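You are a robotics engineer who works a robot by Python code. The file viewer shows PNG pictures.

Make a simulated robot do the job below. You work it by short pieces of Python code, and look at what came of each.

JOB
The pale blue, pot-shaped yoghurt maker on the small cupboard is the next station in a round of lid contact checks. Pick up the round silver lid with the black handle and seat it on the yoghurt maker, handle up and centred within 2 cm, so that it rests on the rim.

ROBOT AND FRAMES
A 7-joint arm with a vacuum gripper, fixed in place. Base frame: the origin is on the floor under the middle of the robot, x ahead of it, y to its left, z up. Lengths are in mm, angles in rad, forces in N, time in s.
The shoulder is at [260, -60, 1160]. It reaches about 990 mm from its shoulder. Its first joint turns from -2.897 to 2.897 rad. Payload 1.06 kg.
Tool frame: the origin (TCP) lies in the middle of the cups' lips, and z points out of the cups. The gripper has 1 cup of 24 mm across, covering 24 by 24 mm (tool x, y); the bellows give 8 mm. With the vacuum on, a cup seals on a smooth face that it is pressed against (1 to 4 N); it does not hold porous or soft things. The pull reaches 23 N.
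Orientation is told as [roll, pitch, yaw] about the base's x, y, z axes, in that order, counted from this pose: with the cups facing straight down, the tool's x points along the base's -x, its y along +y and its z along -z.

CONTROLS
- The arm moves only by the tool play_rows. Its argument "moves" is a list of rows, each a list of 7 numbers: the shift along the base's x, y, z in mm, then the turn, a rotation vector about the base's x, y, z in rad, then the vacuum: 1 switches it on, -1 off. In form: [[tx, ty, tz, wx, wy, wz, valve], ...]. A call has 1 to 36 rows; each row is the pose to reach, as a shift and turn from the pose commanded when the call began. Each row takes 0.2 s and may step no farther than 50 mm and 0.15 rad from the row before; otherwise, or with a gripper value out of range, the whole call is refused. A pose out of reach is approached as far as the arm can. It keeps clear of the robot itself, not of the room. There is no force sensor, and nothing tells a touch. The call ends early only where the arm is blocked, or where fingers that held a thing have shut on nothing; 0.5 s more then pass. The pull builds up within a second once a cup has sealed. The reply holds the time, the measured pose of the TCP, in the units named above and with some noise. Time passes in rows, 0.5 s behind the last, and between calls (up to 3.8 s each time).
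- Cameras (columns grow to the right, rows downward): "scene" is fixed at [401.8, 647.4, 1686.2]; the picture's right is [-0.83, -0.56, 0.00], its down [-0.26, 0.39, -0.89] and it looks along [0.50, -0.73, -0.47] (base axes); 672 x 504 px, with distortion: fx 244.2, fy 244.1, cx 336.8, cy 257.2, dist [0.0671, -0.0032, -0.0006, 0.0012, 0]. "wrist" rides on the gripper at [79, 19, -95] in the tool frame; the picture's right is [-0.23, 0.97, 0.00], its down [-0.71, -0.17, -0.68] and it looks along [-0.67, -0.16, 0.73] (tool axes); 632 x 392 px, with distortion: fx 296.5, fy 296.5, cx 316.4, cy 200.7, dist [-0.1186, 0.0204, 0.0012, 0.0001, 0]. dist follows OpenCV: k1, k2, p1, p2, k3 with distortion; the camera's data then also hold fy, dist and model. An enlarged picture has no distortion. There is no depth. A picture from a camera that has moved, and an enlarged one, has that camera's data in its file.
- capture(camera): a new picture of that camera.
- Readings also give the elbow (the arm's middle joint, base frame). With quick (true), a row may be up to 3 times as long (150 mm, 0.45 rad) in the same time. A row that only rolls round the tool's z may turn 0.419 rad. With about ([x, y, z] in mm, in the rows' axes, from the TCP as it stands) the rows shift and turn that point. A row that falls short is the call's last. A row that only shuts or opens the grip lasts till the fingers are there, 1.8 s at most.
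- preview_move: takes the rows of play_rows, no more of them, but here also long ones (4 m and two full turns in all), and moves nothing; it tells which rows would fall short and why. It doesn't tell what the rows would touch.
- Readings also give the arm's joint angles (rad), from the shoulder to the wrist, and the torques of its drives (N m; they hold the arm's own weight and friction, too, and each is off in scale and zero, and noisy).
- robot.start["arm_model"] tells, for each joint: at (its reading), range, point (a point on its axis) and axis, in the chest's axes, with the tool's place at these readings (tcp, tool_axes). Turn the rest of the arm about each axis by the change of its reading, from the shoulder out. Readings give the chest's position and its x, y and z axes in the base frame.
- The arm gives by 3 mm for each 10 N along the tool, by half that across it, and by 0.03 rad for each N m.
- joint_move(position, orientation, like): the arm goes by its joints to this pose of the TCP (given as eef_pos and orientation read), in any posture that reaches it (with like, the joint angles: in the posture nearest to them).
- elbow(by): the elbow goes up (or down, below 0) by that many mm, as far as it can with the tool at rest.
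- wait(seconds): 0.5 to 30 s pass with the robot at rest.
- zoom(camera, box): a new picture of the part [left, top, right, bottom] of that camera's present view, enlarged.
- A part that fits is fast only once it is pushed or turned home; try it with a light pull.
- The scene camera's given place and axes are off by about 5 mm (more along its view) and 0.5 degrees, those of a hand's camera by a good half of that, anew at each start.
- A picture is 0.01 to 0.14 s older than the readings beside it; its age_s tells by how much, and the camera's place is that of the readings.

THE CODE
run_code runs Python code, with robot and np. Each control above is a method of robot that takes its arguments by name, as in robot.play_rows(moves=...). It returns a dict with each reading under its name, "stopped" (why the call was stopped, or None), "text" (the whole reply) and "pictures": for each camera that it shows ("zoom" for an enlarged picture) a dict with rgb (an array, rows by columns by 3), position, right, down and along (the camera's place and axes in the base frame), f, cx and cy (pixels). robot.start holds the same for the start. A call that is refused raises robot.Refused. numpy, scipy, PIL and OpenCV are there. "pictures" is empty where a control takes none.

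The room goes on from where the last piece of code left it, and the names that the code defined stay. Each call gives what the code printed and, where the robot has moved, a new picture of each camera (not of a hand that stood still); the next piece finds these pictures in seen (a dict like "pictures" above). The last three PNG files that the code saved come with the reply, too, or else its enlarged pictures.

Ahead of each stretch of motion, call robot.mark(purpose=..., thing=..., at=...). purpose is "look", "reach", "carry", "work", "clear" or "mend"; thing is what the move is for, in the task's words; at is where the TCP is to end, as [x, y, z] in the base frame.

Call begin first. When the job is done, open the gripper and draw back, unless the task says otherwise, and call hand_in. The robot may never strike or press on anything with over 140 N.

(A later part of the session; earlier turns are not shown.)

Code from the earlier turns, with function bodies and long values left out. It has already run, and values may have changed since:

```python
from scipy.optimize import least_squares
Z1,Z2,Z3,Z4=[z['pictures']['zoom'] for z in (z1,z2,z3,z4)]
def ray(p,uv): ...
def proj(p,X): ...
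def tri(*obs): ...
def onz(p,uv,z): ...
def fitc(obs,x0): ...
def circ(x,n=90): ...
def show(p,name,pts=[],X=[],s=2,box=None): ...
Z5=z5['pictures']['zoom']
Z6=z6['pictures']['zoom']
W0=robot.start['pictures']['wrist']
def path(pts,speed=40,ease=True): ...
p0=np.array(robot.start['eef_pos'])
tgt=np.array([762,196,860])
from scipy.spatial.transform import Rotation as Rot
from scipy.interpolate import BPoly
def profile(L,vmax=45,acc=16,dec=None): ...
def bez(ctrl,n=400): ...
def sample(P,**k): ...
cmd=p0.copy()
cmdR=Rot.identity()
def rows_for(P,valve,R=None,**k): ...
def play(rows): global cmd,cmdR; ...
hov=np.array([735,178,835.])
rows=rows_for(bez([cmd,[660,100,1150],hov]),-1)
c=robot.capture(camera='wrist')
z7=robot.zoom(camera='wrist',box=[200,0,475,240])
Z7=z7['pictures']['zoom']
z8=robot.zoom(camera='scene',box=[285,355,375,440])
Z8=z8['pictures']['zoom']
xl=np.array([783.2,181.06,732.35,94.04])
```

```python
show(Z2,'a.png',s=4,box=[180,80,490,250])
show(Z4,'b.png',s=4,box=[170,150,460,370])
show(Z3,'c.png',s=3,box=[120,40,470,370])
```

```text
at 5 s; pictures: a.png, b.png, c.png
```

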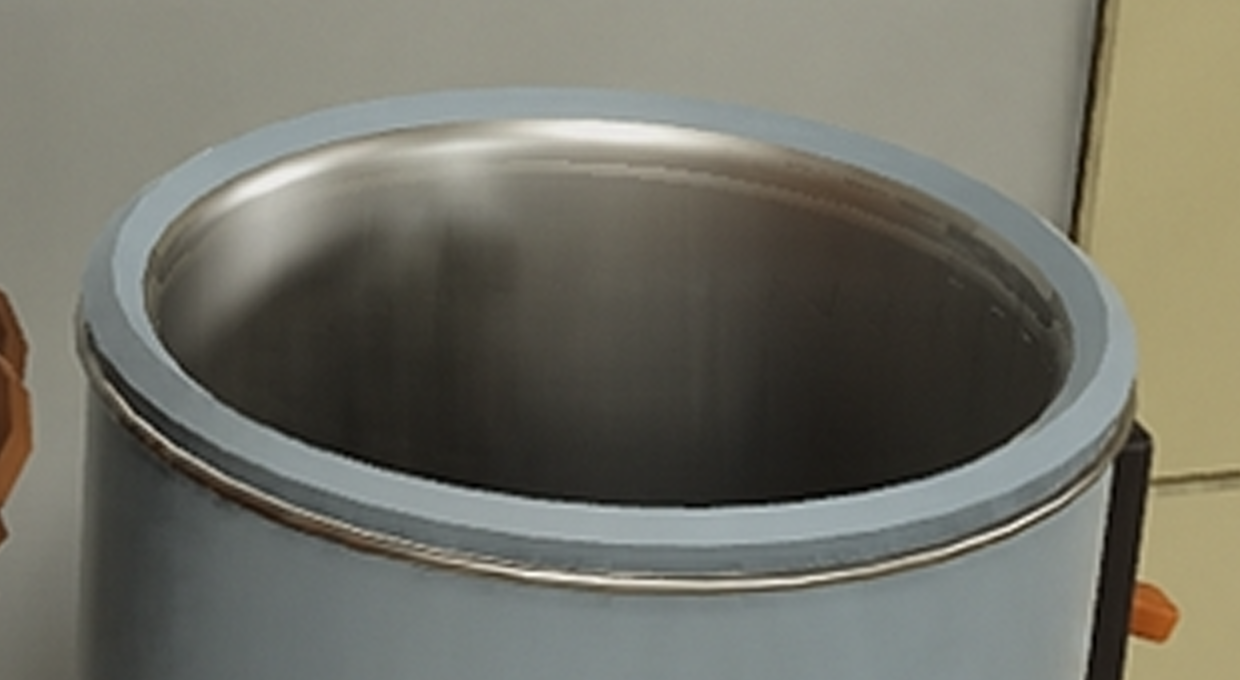

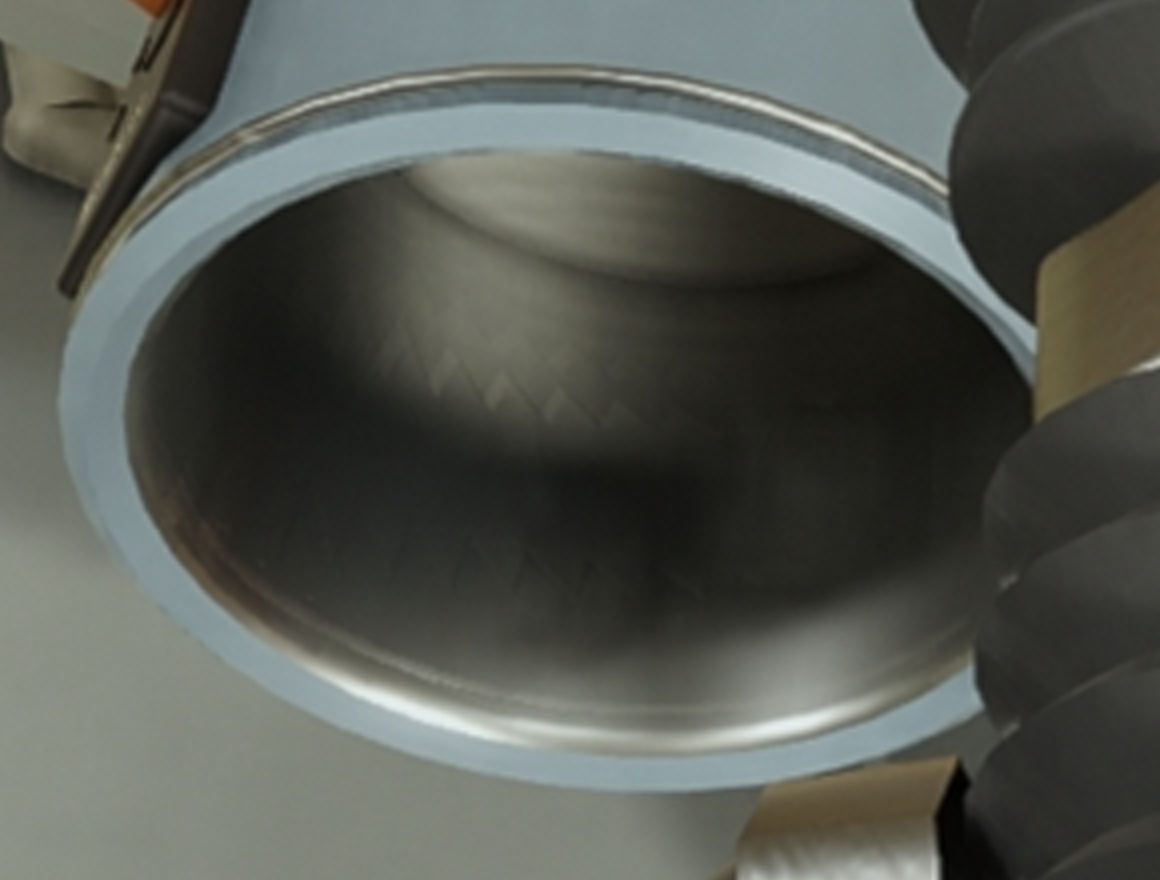

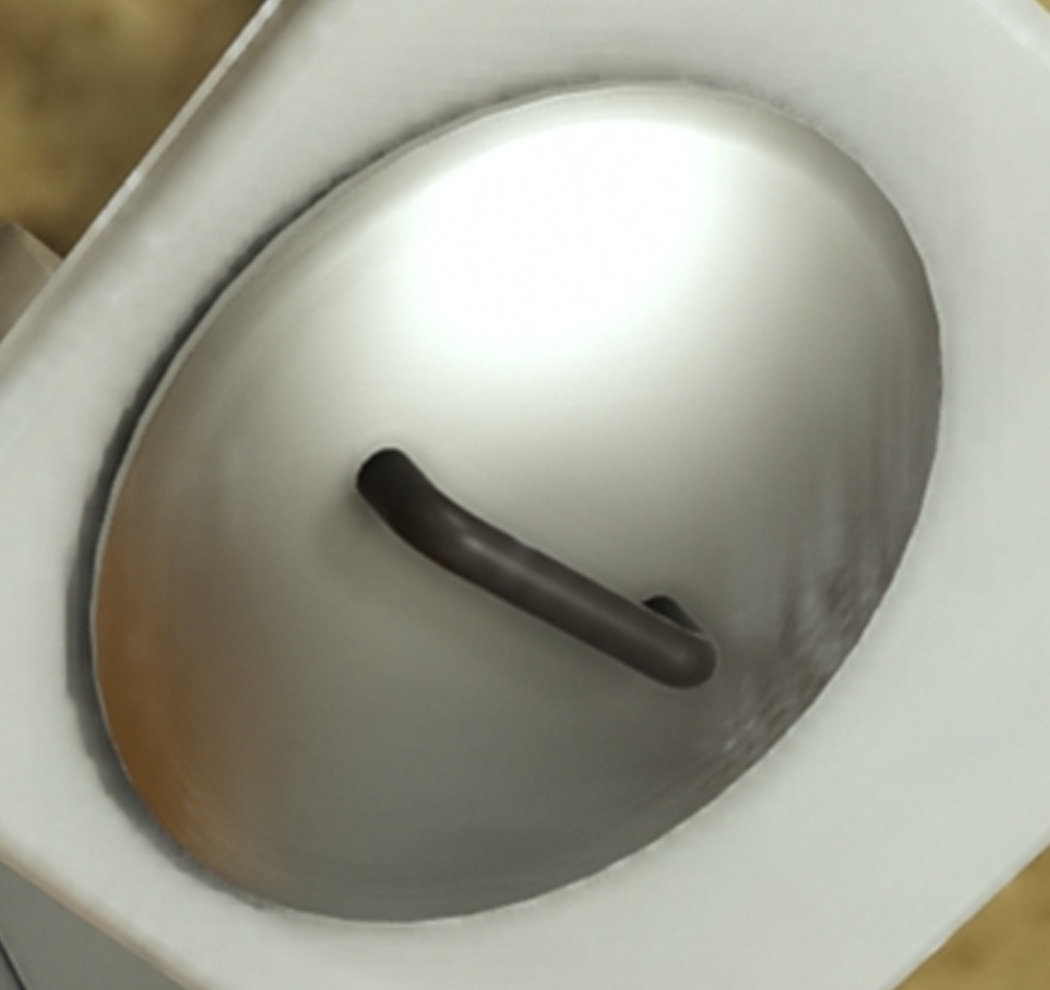

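```python
def U(pts,s=2,o=(0,0)): return (np.atleast_2d(np.array(pts,float))+.5)/s-.5+o
L7=U([(660,70),(560,76),(480,103),(400,153),(320,228),(272,315),(254,410),(265,510),(310,600),(400,677),(480,714),(660,733),(760,707),(870,645),(950,550),(992,450),(1001,375),(985,290),(940,200),(870,133),(790,92)])
L1=U([(302,550),(320,443),(385,325),(480,243),(560,211),(650,199),(740,211),(830,248),(910,320),(960,410),(979,510),(960,620),(900,730),(800,820),(715,856),(625,868),(530,857),(440,813),(370,745),(320,650)])
L3=U([(660,85),(530,100),(400,155),(280,240),(180,360),(120,480),(96,610),(112,740),(180,845),(280,905),(410,920),(560,888),(700,810),(820,700),(900,560),(941,380),(920,260),(860,165),(770,108)],3,(120,40))
P2=U([(145,290),(175,220),(270,160),(400,128),(560,118),(720,133),(880,175),(1000,236),(1072,330),(1045,408),(950,467),(830,497),(700,506),(540,497),(400,470),(270,420),(180,360)],4,(180,80))
P4=U([(125,410),(150,320),(230,235),(350,178),(520,149),(680,163),(820,208),(940,280),(1020,370),(160,530),(250,630),(380,707),(520,747),(660,757),(800,741),(920,697)],4,(170,150))
FA={'1':U((779,448)),'7':U((476,455)),'3':U((385,475),3,(120,40))}
FB={'1':U((499,539)),'7':U((758,564)),'3':U((660,622),3,(120,40))}
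cup7=U([(478,608),(490,575),(525,548),(570,538),(615,547),(648,573),(660,605),(652,635),(487,640)])
cup4=U([(792,265),(810,210),(870,162),(950,144),(1030,162),(1090,212),(1111,275),(1095,330),(810,325)])
def adj(p,e):
    q=dict(p);A=np.stack([p['right'],p['down'],p['along']],1)
    q['position']=p['position']+A@e[:3]
    B=A@Rot.from_rotvec(e[3:6]).as_matrix()
    q['right'],q['down'],q['along']=B.T
    return q
off=np.array(W0['position'])-p0
tcp0=p0.copy();tcp1=np.array([735.0,178.1,835.3])
print(off,Z7['position']-off)
def cres(p,uv,x): return np.linalg.norm(onz(p,uv,x[2])[:,:2]-x[:2],axis=1)-x[3]
def pres(p,uv,X): return np.cross(X-p['position'],ray(p,uv)[0])
def res(x,parts=False):
    es,ew,l,po,A,B,K=x[:6],x[6:12],x[12:16],x[16:20],x[20:23],x[23:26],x[26:29]
    s=lambda p:adj(p,es);w=lambda p:adj(p,ew)
    R=[es[:3]/[4,4,7],es[3:]/.007,ew[:3]/2.5,ew[3:]/.004,
       cres(s(Z1),L1,l)/1.2,cres(w(Z7),L7,l)/1.,cres(w(Z3),L3,l)/3,
       cres(s(Z2),P2,po)/1.5,cres(w(Z4),P4,po)/2,
       pres(s(Z1),FA['1'],A)/.7,pres(w(Z7),FA['7'],A)/.7,pres(w(Z3),FA['3'],A)/2,
       pres(s(Z1),FB['1'],B)/.7,pres(w(Z7),FB['7'],B)/.7,pres(w(Z3),FB['3'],B)/2,
       pres(s(Z5),U((491.5,891)),tcp0)/1,pres(s(Z8),U((720,436.5)),tcp1)/1,
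       cres(w(Z7),cup7,[*tcp1,12])/2,cres(w(Z4),cup4,[*tcp0,12])/2,
       pres(s(Z2),U((940,467)),K)/3,pres(w(Z4),U((402,277)),K)/3]
    return R if parts else np.concatenate(R)
x0=np.r_[np.zeros(12),xl,810,-316,1200,83,758.8,150.4,737,806.8,215.4,740,727,-387,1130]
sol=least_squares(res,x0,x_scale=np.r_[1,1,1,.001,.001,.001,1,1,1,.001,.001,.001,np.ones(17)])
x=sol.x;sd=np.sqrt(np.diag(np.linalg.inv(sol.jac.T@sol.jac)))
print('es',x[:3],x[3:6]*1000,'ew',x[6:9],x[9:12]*1000)
print('lid',x[12:16],sd[12:16]);print('pot',x[16:20],sd[16:20]);print('feet',x[20:26],sd[20:26])
for r in res(x,True):print(r)
```

```text
[-80.7  19.9  95.5] [735.  178.  835.5]
es [-4.01  2.59  6.9 ] [-0.62  3.27  1.86] ew [-1.92  1.99  4.09] [ 0.18  3.92 -1.91]
lid [784.83 181.47 732.9   93.72] [1.24 0.72 1.75 0.35]
pot [ 818.48 -319.21 1194.98   84.09] [1.51 1.75 1.48 0.41]
feet [760.35 150.12 739.87 808.98 213.99 740.43] [1.61 1.17 2.84 1.57 0.85 2.21]
[-1.    0.65  0.99]
[-0.09  0.47  0.27]
[-0.77  0.8   1.63]
[ 0.04  0.98 -0.48]
[-0.4  -0.44  0.21  1.15  0.8   0.36 -0.15  0.03 -0.31 -0.37 -0.2  -0.74
 -0.73  0.06  0.22  0.17  0.52  0.04 -0.53 -0.8 ]
[ 0.05  0.42  0.05 -0.7  -0.32 -0.3  -0.49  0.28  0.98 -0.36 -0.7   0.19
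 -0.24  0.18 -0.9  -0.4   0.16  0.15  0.82  0.91  0.7 ]
[-0.04  0.05  0.05  0.32  0.27  0.27  0.04  0.16  0.11  0.12 -0.07  0.04
  0.06  0.39 -0.11 -0.11 -0.14 -0.05 -0.1 ]
[ 0.36 -0.02  0.06 -0.22 -0.2  -0.35 -0.59 -0.49 -0.11 -0.    0.1  -0.13
 -0.68 -0.73 -0.47 -0.44  0.35]
[ 0.14  0.24  0.29  0.34  0.72  0.78  0.58  0.34 -0.07 -0.05  0.06  0.55
  0.49  0.11  0.12  0.12]
[ 0.39  0.52 -0.13]
[-0.32 -0.47 -0.06]
[ 0.09 -0.31 -0.06]
[ 0.44  0.61 -0.09]
[-0.31 -0.5  -0.3 ]
[ 0.32 -0.46 -0.03]
[-0.22  0.12 -0.52]
[ 0.27  0.83 -0.36]
[ 0.32  0.07 -0.1  -0.07  0.01  0.12  0.33  0.47  0.58]
[ 0.15  0.06 -0.01  0.04  0.04  0.15  0.51  0.89  0.34]
[ 0.19  0.17 -0.21]
[-0.11 -0.29  0.1 ]
at 5 s; pictures: none, as the robot has not moved
```

```python
ES,EW=x[:6].copy(),x[6:12].copy();LID=x[12:16].copy();POT=x[16:20].copy();A_,B_=x[20:23].copy(),x[23:26].copy()
h=(B_-A_);h[2]=0;h/=np.linalg.norm(h);u=np.array([-h[1],h[0],0])
Rg=Rot.from_rotvec(np.cross([0,0,1],u)*0.05);n=Rg.apply([0,0,1])
G=np.array([LID[0],LID[1]+.3,741.])+24*u-4.5*n
print(u,G)
robot.mark(purpose='reach',thing='round silver lid',at=G.tolist())
P=np.vstack([bez([cmd,G+n*72,G+n*42]),np.linspace(G+n*41.9,G,50)])
rows=rows_for(P,-1,R=Rg,vmax=25,acc=12,dec=4.5)
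w=Rg.as_rotvec()
for i,r in enumerate(rows):
    r[3:6]=(w*min(1,(i+1)/3)).tolist()
rows[-1][6]=1
rows+= [list(rows[-1])]
print(np.array(rows))
r2=play(rows)
```

```text
[-0.8   0.61  0.  ] [765.92 196.18 736.51]
[[  5.12   3.7   -5.12  -0.01  -0.01   0.    -1.  ]
 [ 16.44  11.71 -19.16  -0.02  -0.03   0.    -1.  ]
 [ 26.48  18.29 -40.05  -0.03  -0.04   0.    -1.  ]
 [ 29.39  19.34 -60.19  -0.03  -0.04   0.    -1.  ]
 [ 30.03  18.85 -76.29  -0.03  -0.04   0.    -1.  ]
 [ 30.5   18.49 -88.05  -0.03  -0.04   0.    -1.  ]
 [ 30.8   18.27 -95.45  -0.03  -0.04   0.    -1.  ]
 [ 30.92  18.18 -98.49  -0.03  -0.04   0.     1.  ]
 [ 30.92  18.18 -98.49  -0.03  -0.04   0.     1.  ]]
t: 7.1
eef_pos: [764.9, 197.2, 738.7]
orientation: [-0.026, -0.035, 0.001]
joint angles: [-0.543, 1.19, 0.073, 1.686, -0.419, 0.272, 0.972]
joint torques: [0.04, -13.13, 0.15, -2.59, -0.18, -0.53, 0.11]
elbow: [600.9, 150.6, 1274.9]
joints allow a turn about the tool's z of: [3.142, -4.712]
chest position: [260.7, 0.8, 1159.2]
chest axes: [[1.0, 0.0, -0.0008], [0.0, 1.0, -0.0002], [0.0008, 0.0002, 1.0]]
at 7 s; pictures: scene, wrist
```

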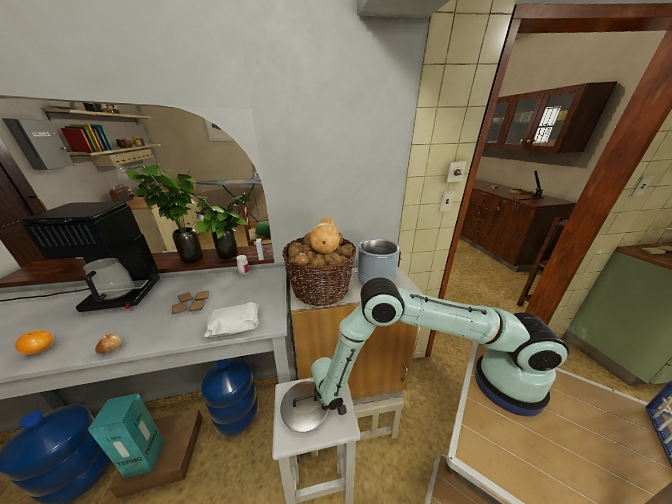

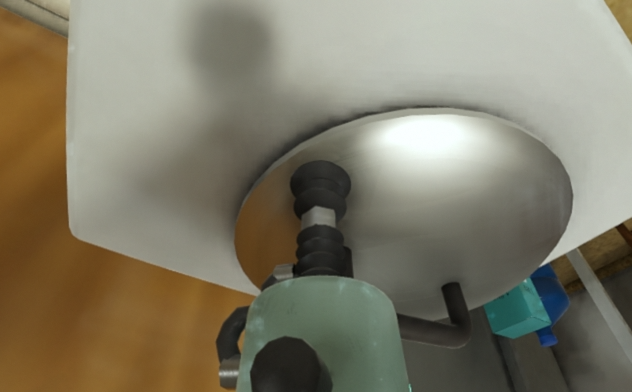

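```python
z9=robot.zoom(camera='wrist',box=[210,80,600,370]);Z9=z9['pictures']['zoom']
z10=robot.zoom(camera='scene',box=[268,362,362,445]);Z10=z10['pictures']['zoom']
z11=robot.zoom(camera='scene',box=[335,222,425,302]);Z11=z11['pictures']['zoom']
print({k:v for k,v in Z9.items() if k!='rgb'})
show(adj(Z9,EW),'a.png',[],[circ(LID)])
show(adj(Z10,ES),'b.png',[],[circ(LID)])
show(adj(Z11,ES),'c.png',[],[circ(POT)])
```

```text
{'position': array([681.4, 217.8, 830.8]), 'right': array([ 0.23,  0.97, -0.02]), 'down': array([ 0.68, -0.15,  0.71]), 'along': array([ 0.69, -0.18, -0.7 ]), 'f': 344.5, 'cx': 189.7, 'cy': 161.5, 'age_s': 0.021}
at 7 s; pictures: a.png, b.png, c.png
```

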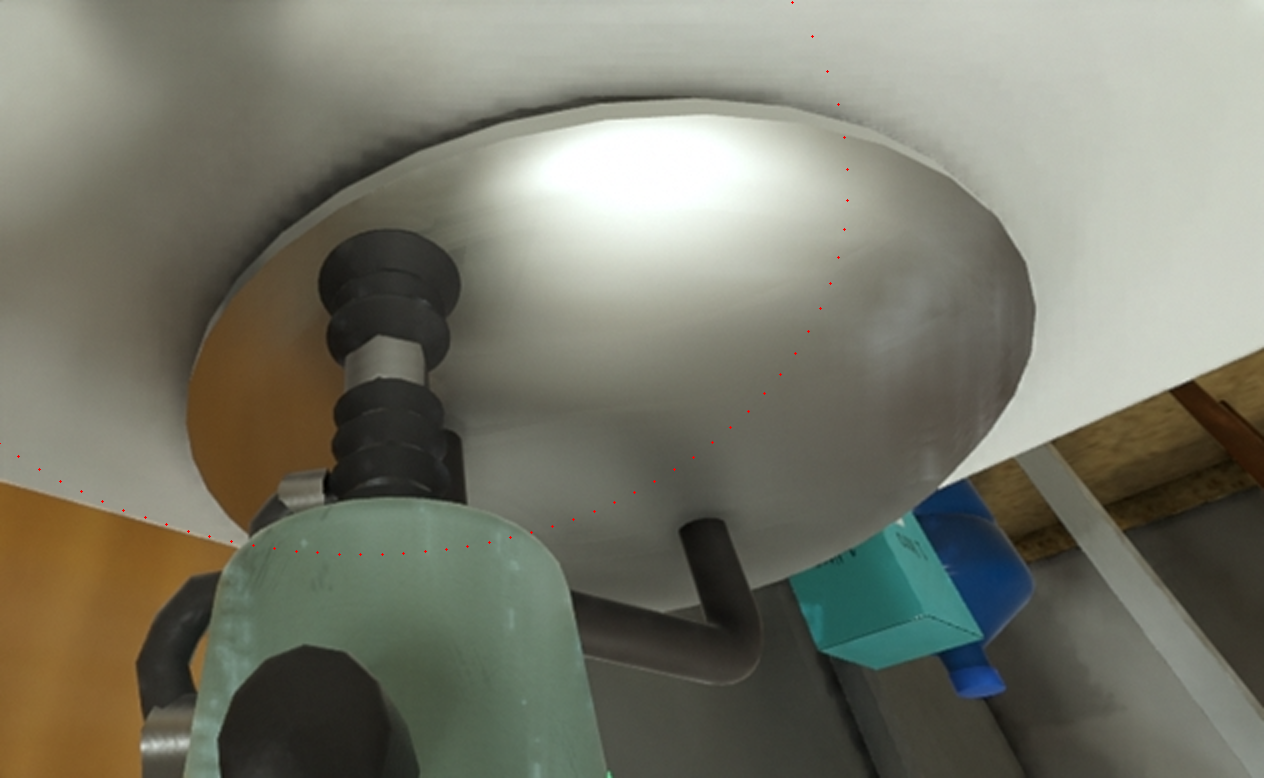

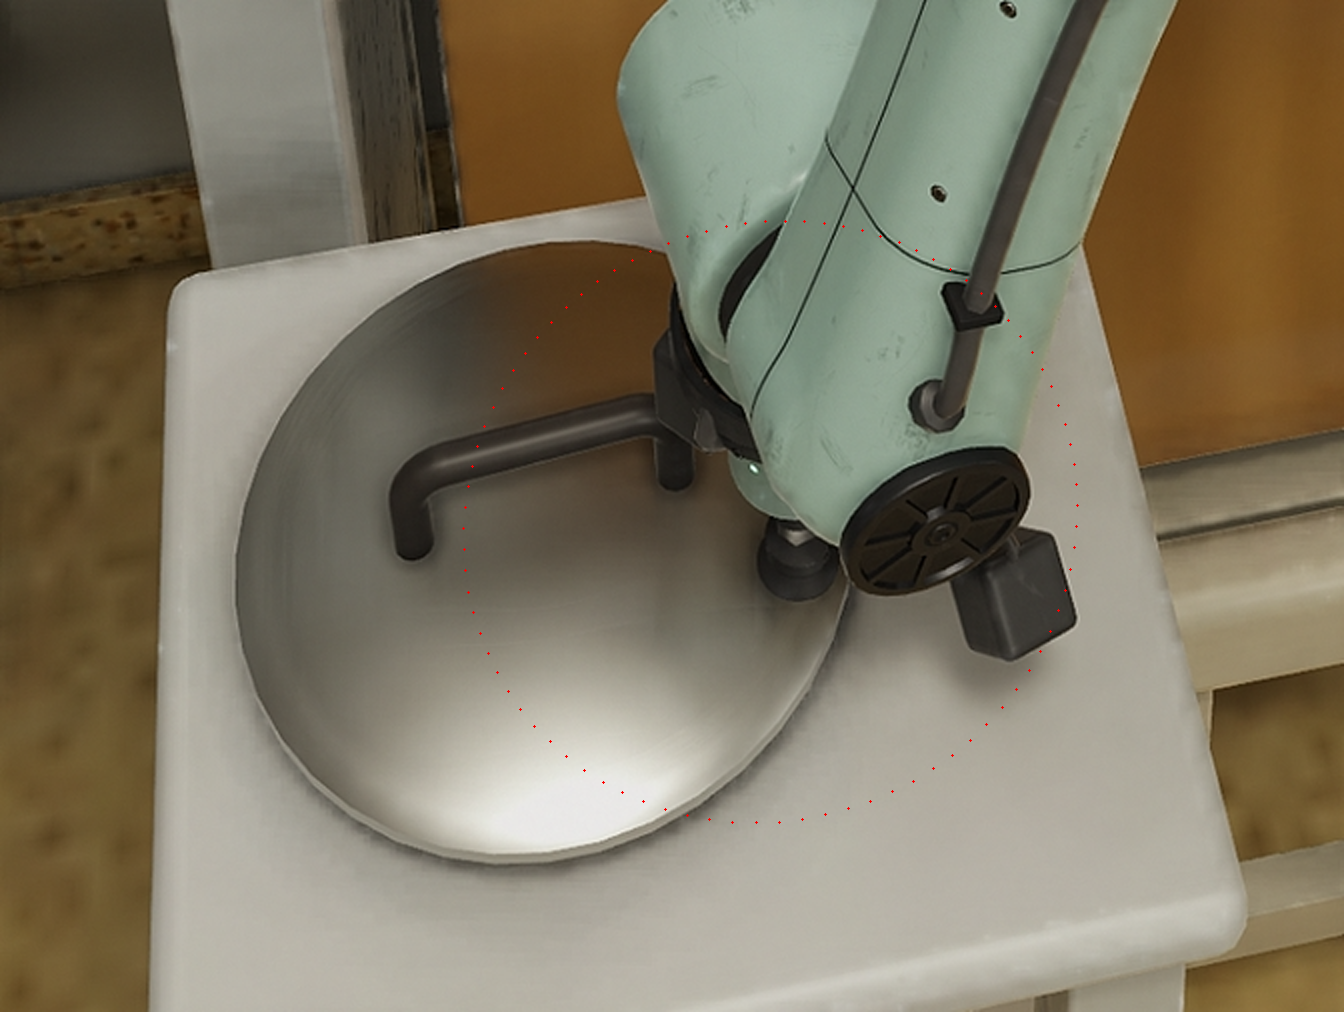

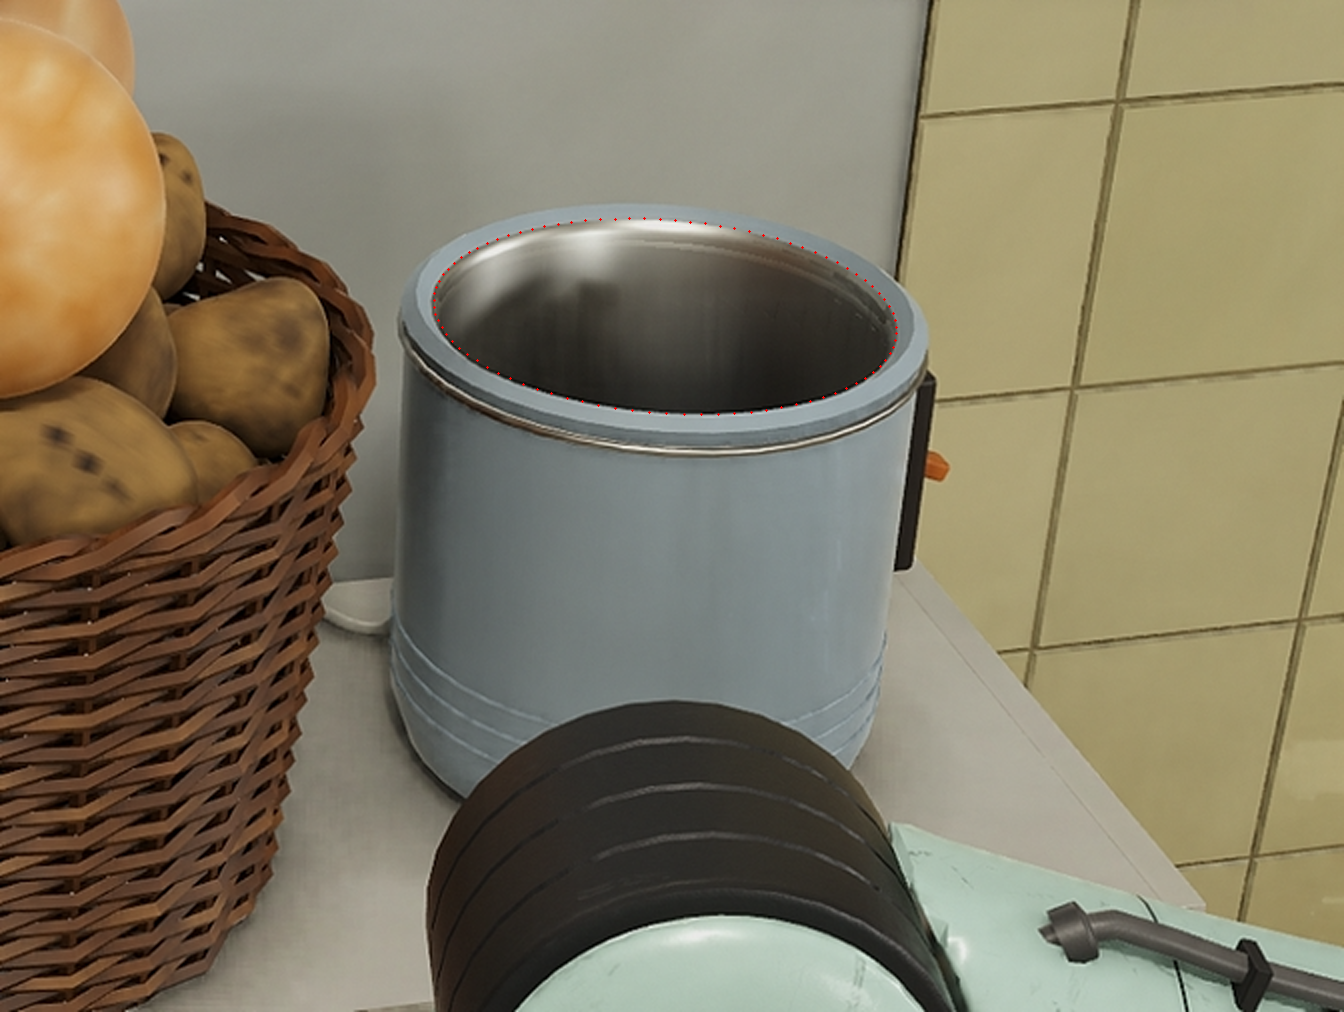

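```python
L9=U([(700,114),(600,119),(500,140),(400,179),(310,228),(235,295),(195,365),(187,415),(205,485),(235,525),(780,120),(860,137),(950,180),(1000,221),(1030,280),(1032,350),(1000,420),(940,487),(860,545),(780,580),(680,608)])
L10=U([(236,585),(255,485),(320,370),(400,297),(490,253),(575,240),(640,246),(830,635),(790,708),(730,772),(660,820),(580,848),(500,855),(420,843),(340,803),(280,738),(248,670)])
w9=adj(Z9,EW);s10=adj(Z10,ES)
print(fitc([(w9,L9),(s10,L10)],LID))
for p,uv in ((w9,L9),(s10,L10)):
    r=least_squares(lambda y:cres(p,uv,[*y,LID[3]]),[830,230,733]);print(r.x,r.fun)
B2,e=tri((w9,U((702,531))),(s10,U((414,544))));print(B2,e)
A2=onz(s10,U((675,475)),B2[2])[0];B2s=onz(s10,U((414,544)),B2[2])[0];print(A2,B2s,(A2+B2s)/2,np.degrees(np.arctan2(*(B2s-A2)[1::-1])))
print(onz(w9,U((441,440)),B2[2]))
print('tcp in scene',onz(s10,U((797,567)),737))
```

```text
(array([835.28, 226.91, 736.76,  93.19]), array([-0.04,  0.31,  0.26, -0.26, -0.04,  0.01, -0.16, -0.41, -0.49,
       -0.33, -0.27, -0.48, -1.14, -1.2 , -1.83, -2.22, -2.65, -2.02,
        0.91,  1.93,  2.99, -0.21, -1.44, -1.74, -0.87,  0.3 ,  0.37,
        0.32,  0.18,  0.67,  0.84,  1.46,  1.42,  1.27,  1.59,  1.58,
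        0.92,  0.46]))
[836.85 226.25 736.36] [ 0.89  1.16  0.99  0.31  0.35  0.15 -0.31 -0.78 -1.21 -1.25  0.71  0.54
 -0.1  -0.19 -0.89 -1.42 -2.07 -1.74  0.82  1.53  2.23]
[835.2  226.53 735.07] [-0.25 -1.21 -1.26 -0.31  0.84  0.8   0.62 -0.93 -0.55 -0.43  0.19  0.2
  0.16  0.63  0.82  0.42  0.18]
[861.83 256.79 742.32] [np.float64(0.7711572935697011), np.float64(0.7711572935696843)]
[809.49 197.22 742.32] [861.31 257.53 742.32] [835.4  227.37 742.32] 49.325927521098926
[[809.28 197.83 742.32]]
tcp in scene [[763.82 196.66 737.  ]]
at 7 s; pictures: none, as the robot has not moved
```

```python
a=np.radians(49.3);h=np.array([np.cos(a),np.sin(a),0]);u=np.array([-h[1],h[0],0])
G=np.array([836,227,741.])+24*u-4.5*n
H=G+n*22
robot.mark(purpose='mend',thing='round silver lid',at=H.tolist())
P=bez([cmd,cmd+n*24,cmd+n*26+[5,5,0],H])
rows=[[0,0,0,0,0,0,-1]]*3+rows_for(P,-1,vmax=25,acc=7,dec=10)
print(np.array(rows))
r3=play(rows)
```

```text
[[ 0.    0.    0.    0.    0.    0.   -1.  ]
 [ 0.    0.    0.    0.    0.    0.   -1.  ]
 [ 0.    0.    0.    0.    0.    0.   -1.  ]
 [-0.1   0.17  3.8   0.    0.    0.   -1.  ]
 [ 0.63  1.47 12.87  0.    0.    0.   -1.  ]
 [ 8.33  9.06 21.79  0.    0.    0.   -1.  ]
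 [22.65 21.95 23.59  0.    0.    0.   -1.  ]
 [37.2  34.76 23.05  0.    0.    0.   -1.  ]
 [47.11 43.44 22.31  0.    0.    0.   -1.  ]
 [51.19 47.   21.97  0.    0.    0.   -1.  ]]
t: 9.9
eef_pos: [816.1, 244.2, 761.7]
orientation: [-0.03, -0.039, 0.001]
joint angles: [-0.513, 1.227, 0.159, 1.449, -0.428, 0.492, 0.946]
joint torques: [-0.68, -22.58, 0.78, -6.78, -0.56, -0.07, 0.12]
elbow: [608.1, 143.8, 1264.0]
joints allow a turn about the tool's z of: [2.793, -4.363]
chest position: [261.2, 1.1, 1159.0]
chest axes: [[1.0, 0.0, -0.0013], [0.0, 1.0, -0.0004], [0.0013, 0.0004, 1.0]]
at 10 s; pictures: scene, wrist
```

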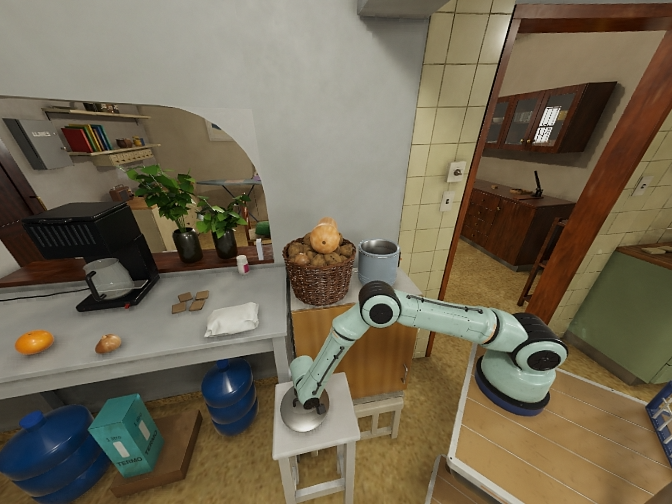

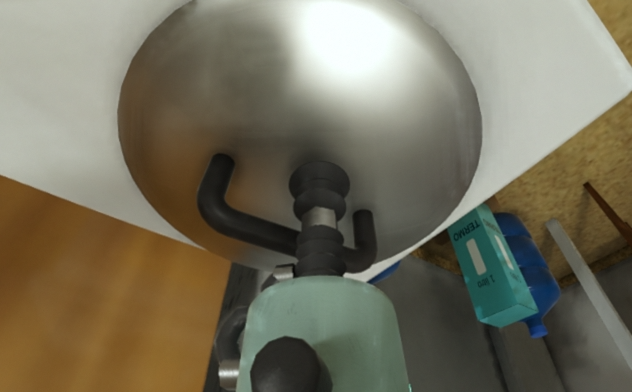

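```python
W2=adj(robot.capture(camera='wrist')['pictures']['wrist'],EW)
Z12=adj(robot.zoom(camera='scene',box=[268,362,362,445])['pictures']['zoom'],ES)
LID2=np.array([836,227,733,93.7])
ft=[np.r_[LID2[:2],740]+k*40.1*h for k in (-1,1)]
show(W2,'a.png',[],[circ(LID2),ft])
show(Z12,'b.png',[],[circ(LID2),ft,[cmd]])
print(seen['wrist']['position'],cmd)
```

```text
[732.8 266.2 851.9] [817.11 243.18 758.48]
at 10 s; pictures: a.png, b.png
```

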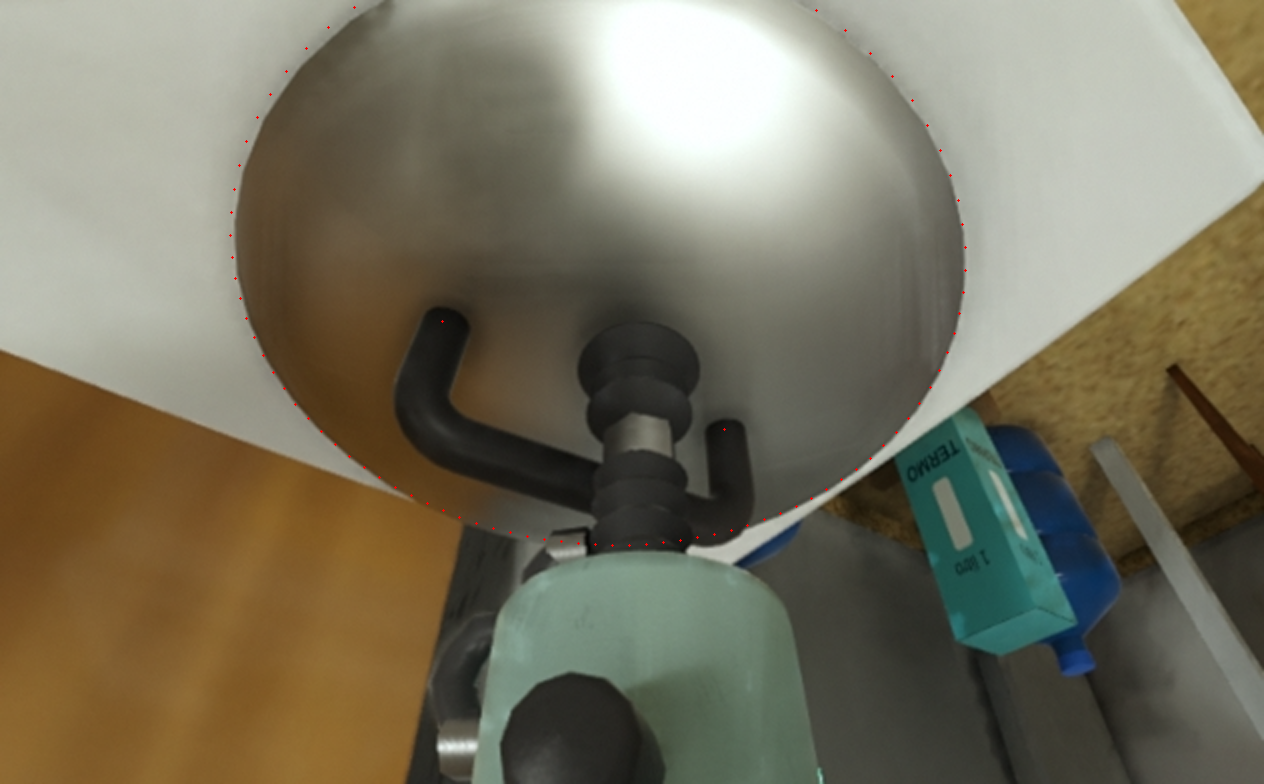

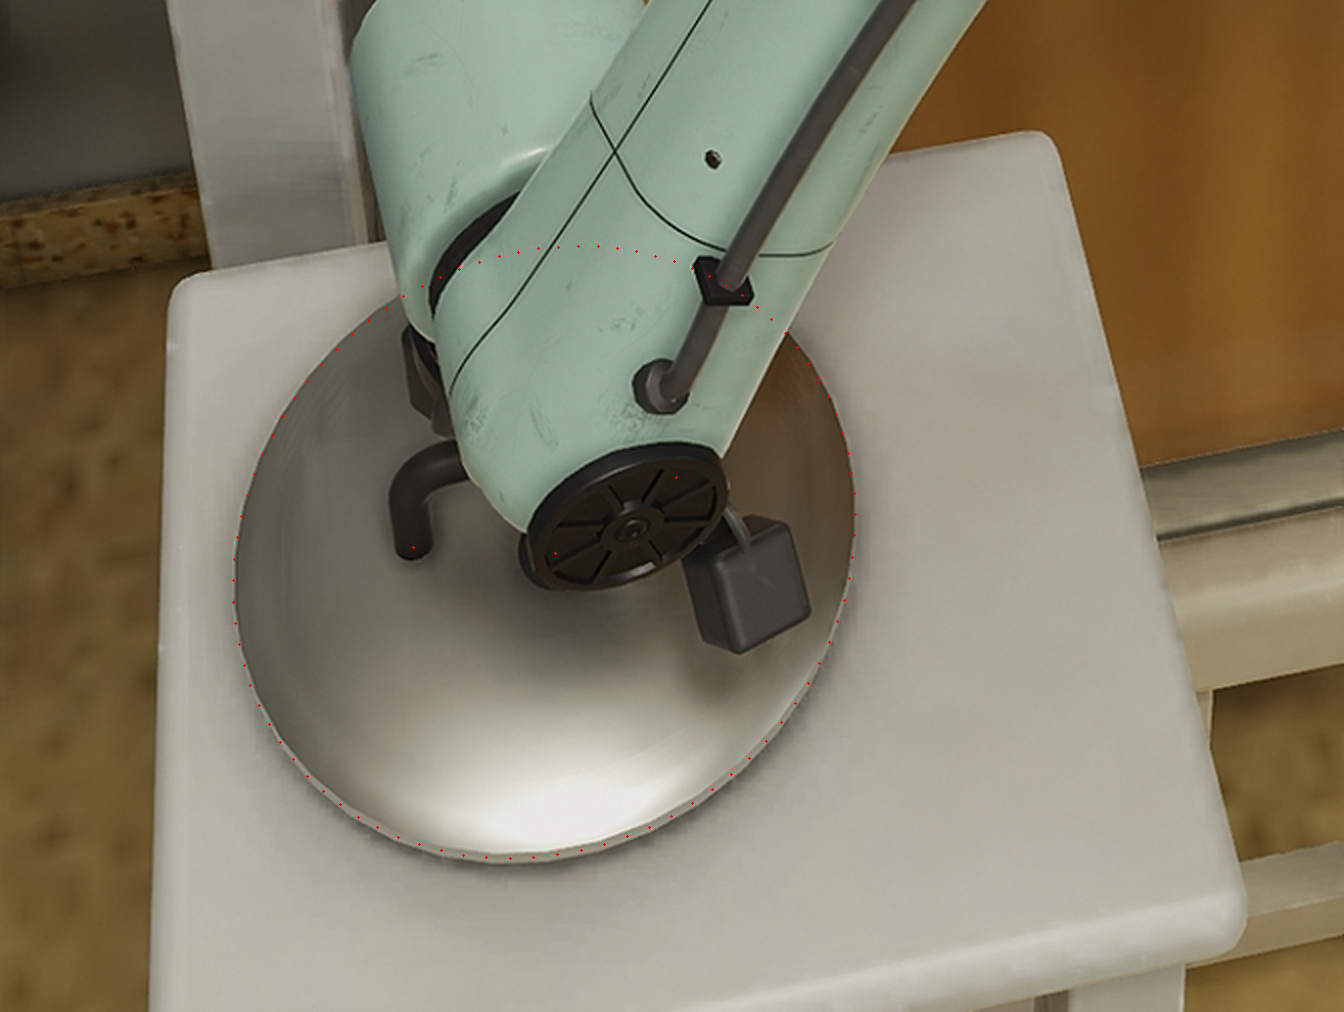

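```python
G=G-0.5*n
robot.mark(purpose='reach',thing='round silver lid',at=G.tolist())
rows=rows_for(np.linspace(cmd,G,50),-1,vmax=12,acc=10,dec=4)
rows[-1][6]=1
rows+=[list(rows[-1])]
print(np.array(rows))
r4=play(rows)
W3=adj(robot.capture(camera='wrist')['pictures']['wrist'],EW)
Z13=adj(robot.zoom(camera='scene',box=[268,362,362,445])['pictures']['zoom'],ES)
show(W3,'a.png',[],[circ(LID2),ft])
show(Z13,'b.png',[],[circ(LID2),ft,[cmd]])
```

```text
[[  0.23  -0.17  -5.74   0.     0.     0.    -1.  ]
 [  0.58  -0.44 -14.6    0.     0.     0.    -1.  ]
 [  0.8   -0.61 -20.18   0.     0.     0.    -1.  ]
 [  0.89  -0.68 -22.47   0.     0.     0.     1.  ]
 [  0.89  -0.68 -22.47   0.     0.     0.     1.  ]]
t: 11.0
eef_pos: [817.3, 243.4, 738.8]
orientation: [-0.033, -0.034, 0.0]
joint angles: [-0.503, 1.278, 0.173, 1.414, -0.468, 0.483, 0.969]
joint torques: [0.11, -11.07, 1.05, -0.39, 0.43, 0.02, 0.1]
elbow: [614.3, 144.0, 1242.0]
joints allow a turn about the tool's z of: [2.793, -4.363]
chest position: [260.9, 0.9, 1159.1]
chest axes: [[1.0, 0.0, -0.001], [0.0, 1.0, -0.0003], [0.001, 0.0003, 1.0]]
at 11 s; pictures: scene, wrist, a.png, b.png
```

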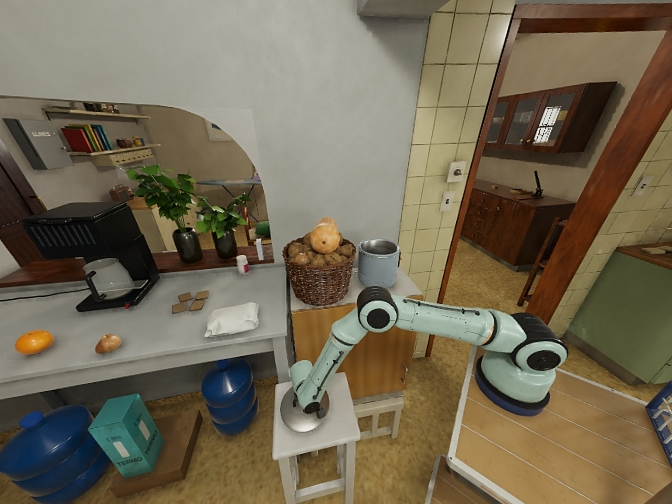

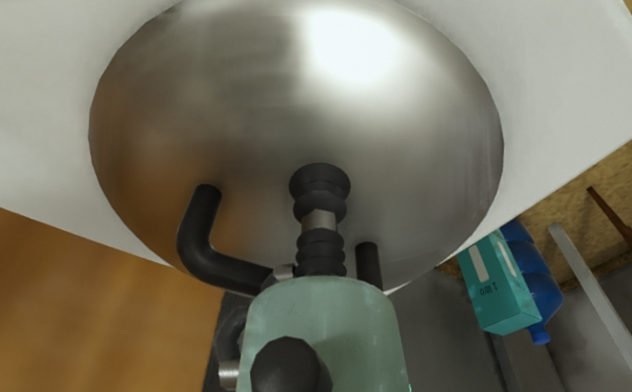

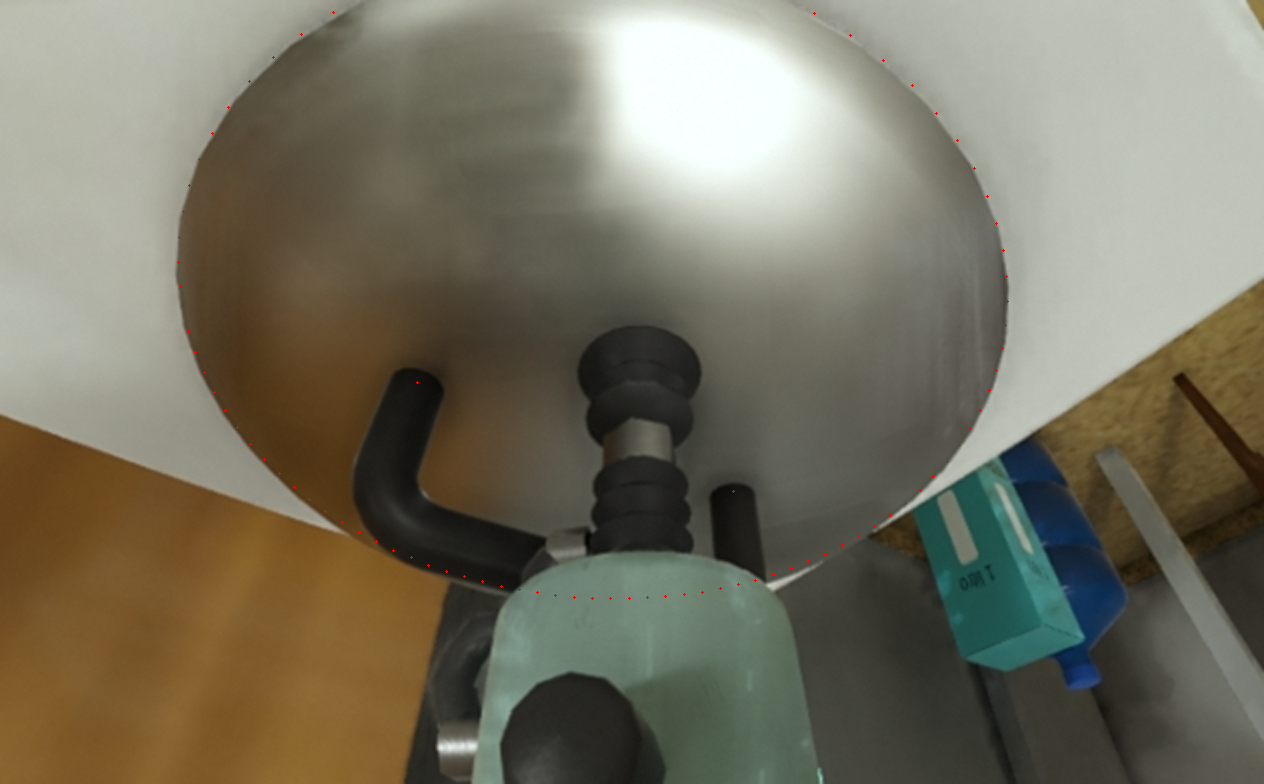

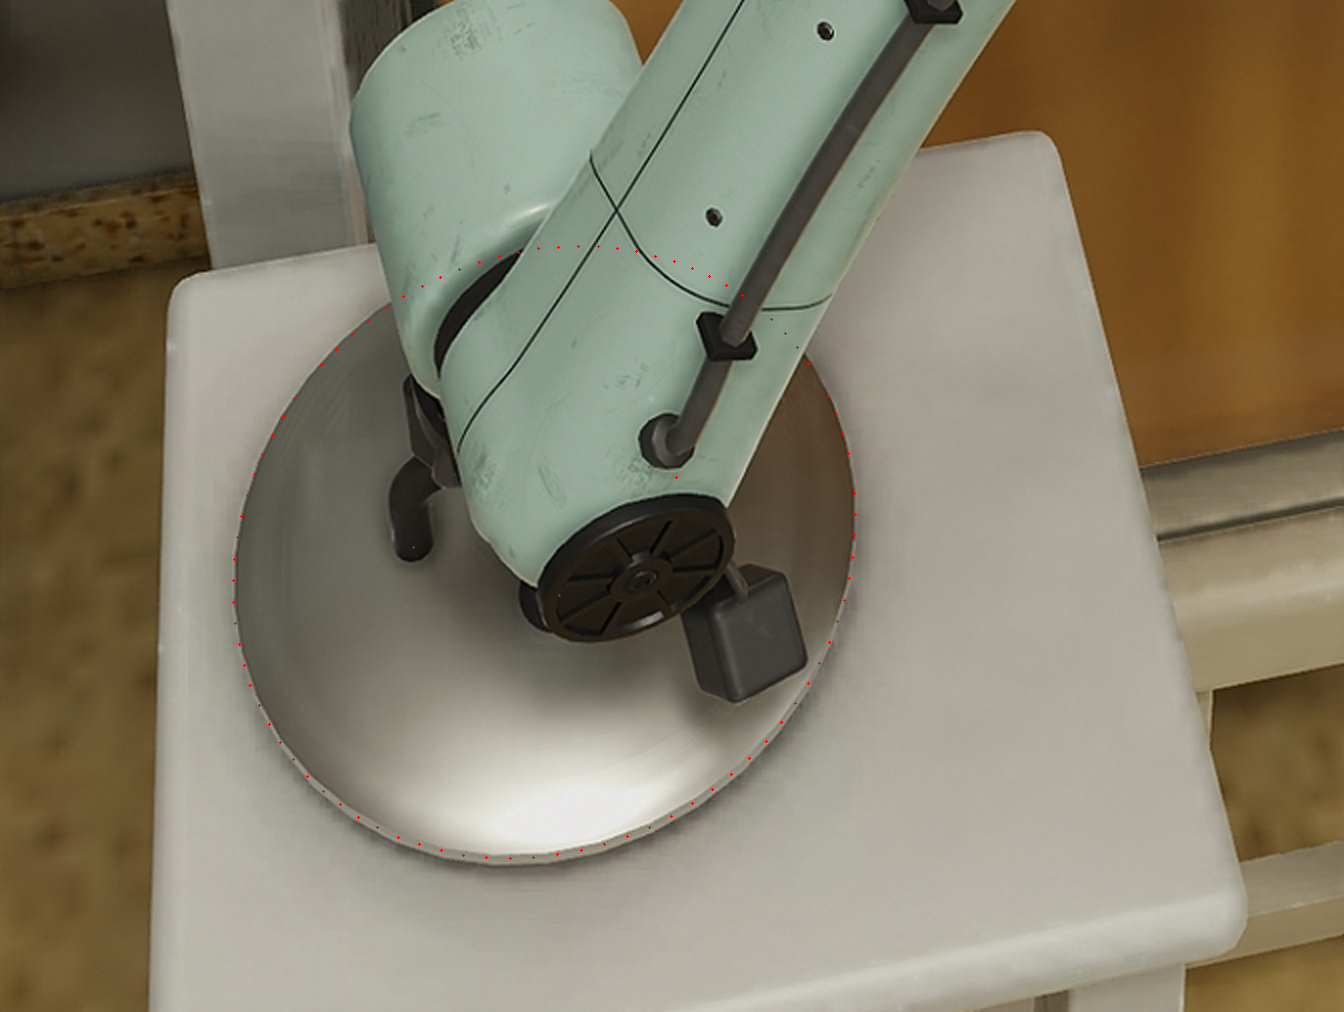

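```python
Gcmd=cmd.copy()
T=cmd+[-6,-3,50]
robot.mark(purpose='carry',thing='round silver lid',at=T.tolist())
rows=[[0,0,0,0,0,0,1]]+rows_for(bez([cmd,cmd+[0,0,25],T]),1,vmax=20,acc=5,dec=10)
print(np.array(rows))
r5=play(rows)
W4=adj(robot.capture(camera='wrist')['pictures']['wrist'],EW)
Z14=adj(robot.zoom(camera='scene',box=[268,355,362,438])['pictures']['zoom'],ES)
d=np.array([-6,-3,48.5])
show(W4,'a.png',[],[circ(LID2)+d,ft+d])
show(Z14,'b.png',[],[circ(LID2)+d,ft+d,[cmd]])
```

```text
[[ 0.    0.    0.    0.    0.    0.    1.  ]
 [-0.02 -0.01  2.6   0.    0.    0.    1.  ]
 [-0.19 -0.1   8.92  0.    0.    0.    1.  ]
 [-0.86 -0.43 18.94  0.    0.    0.    1.  ]
 [-2.55 -1.27 32.57  0.    0.    0.    1.  ]
 [-4.85 -2.42 44.95  0.    0.    0.    1.  ]
 [-6.   -3.   50.    0.    0.    0.    1.  ]]
t: 12.8
eef_pos: [811.4, 241.0, 786.7]
orientation: [-0.033, -0.034, 0.0]
joint angles: [-0.499, 1.168, 0.175, 1.504, -0.44, 0.503, 0.955]
joint torques: [-0.28, -11.68, 0.84, -1.24, 0.3, 0.09, 0.14]
elbow: [602.1, 135.6, 1287.9]
joints allow a turn about the tool's z of: [2.967, -4.538]
chest position: [260.7, 0.8, 1159.2]
chest axes: [[1.0, 0.0, -0.0009], [0.0, 1.0, -0.0002], [0.0009, 0.0002, 1.0]]
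at 13 s; pictures: scene, wrist, a.png, b.png
```

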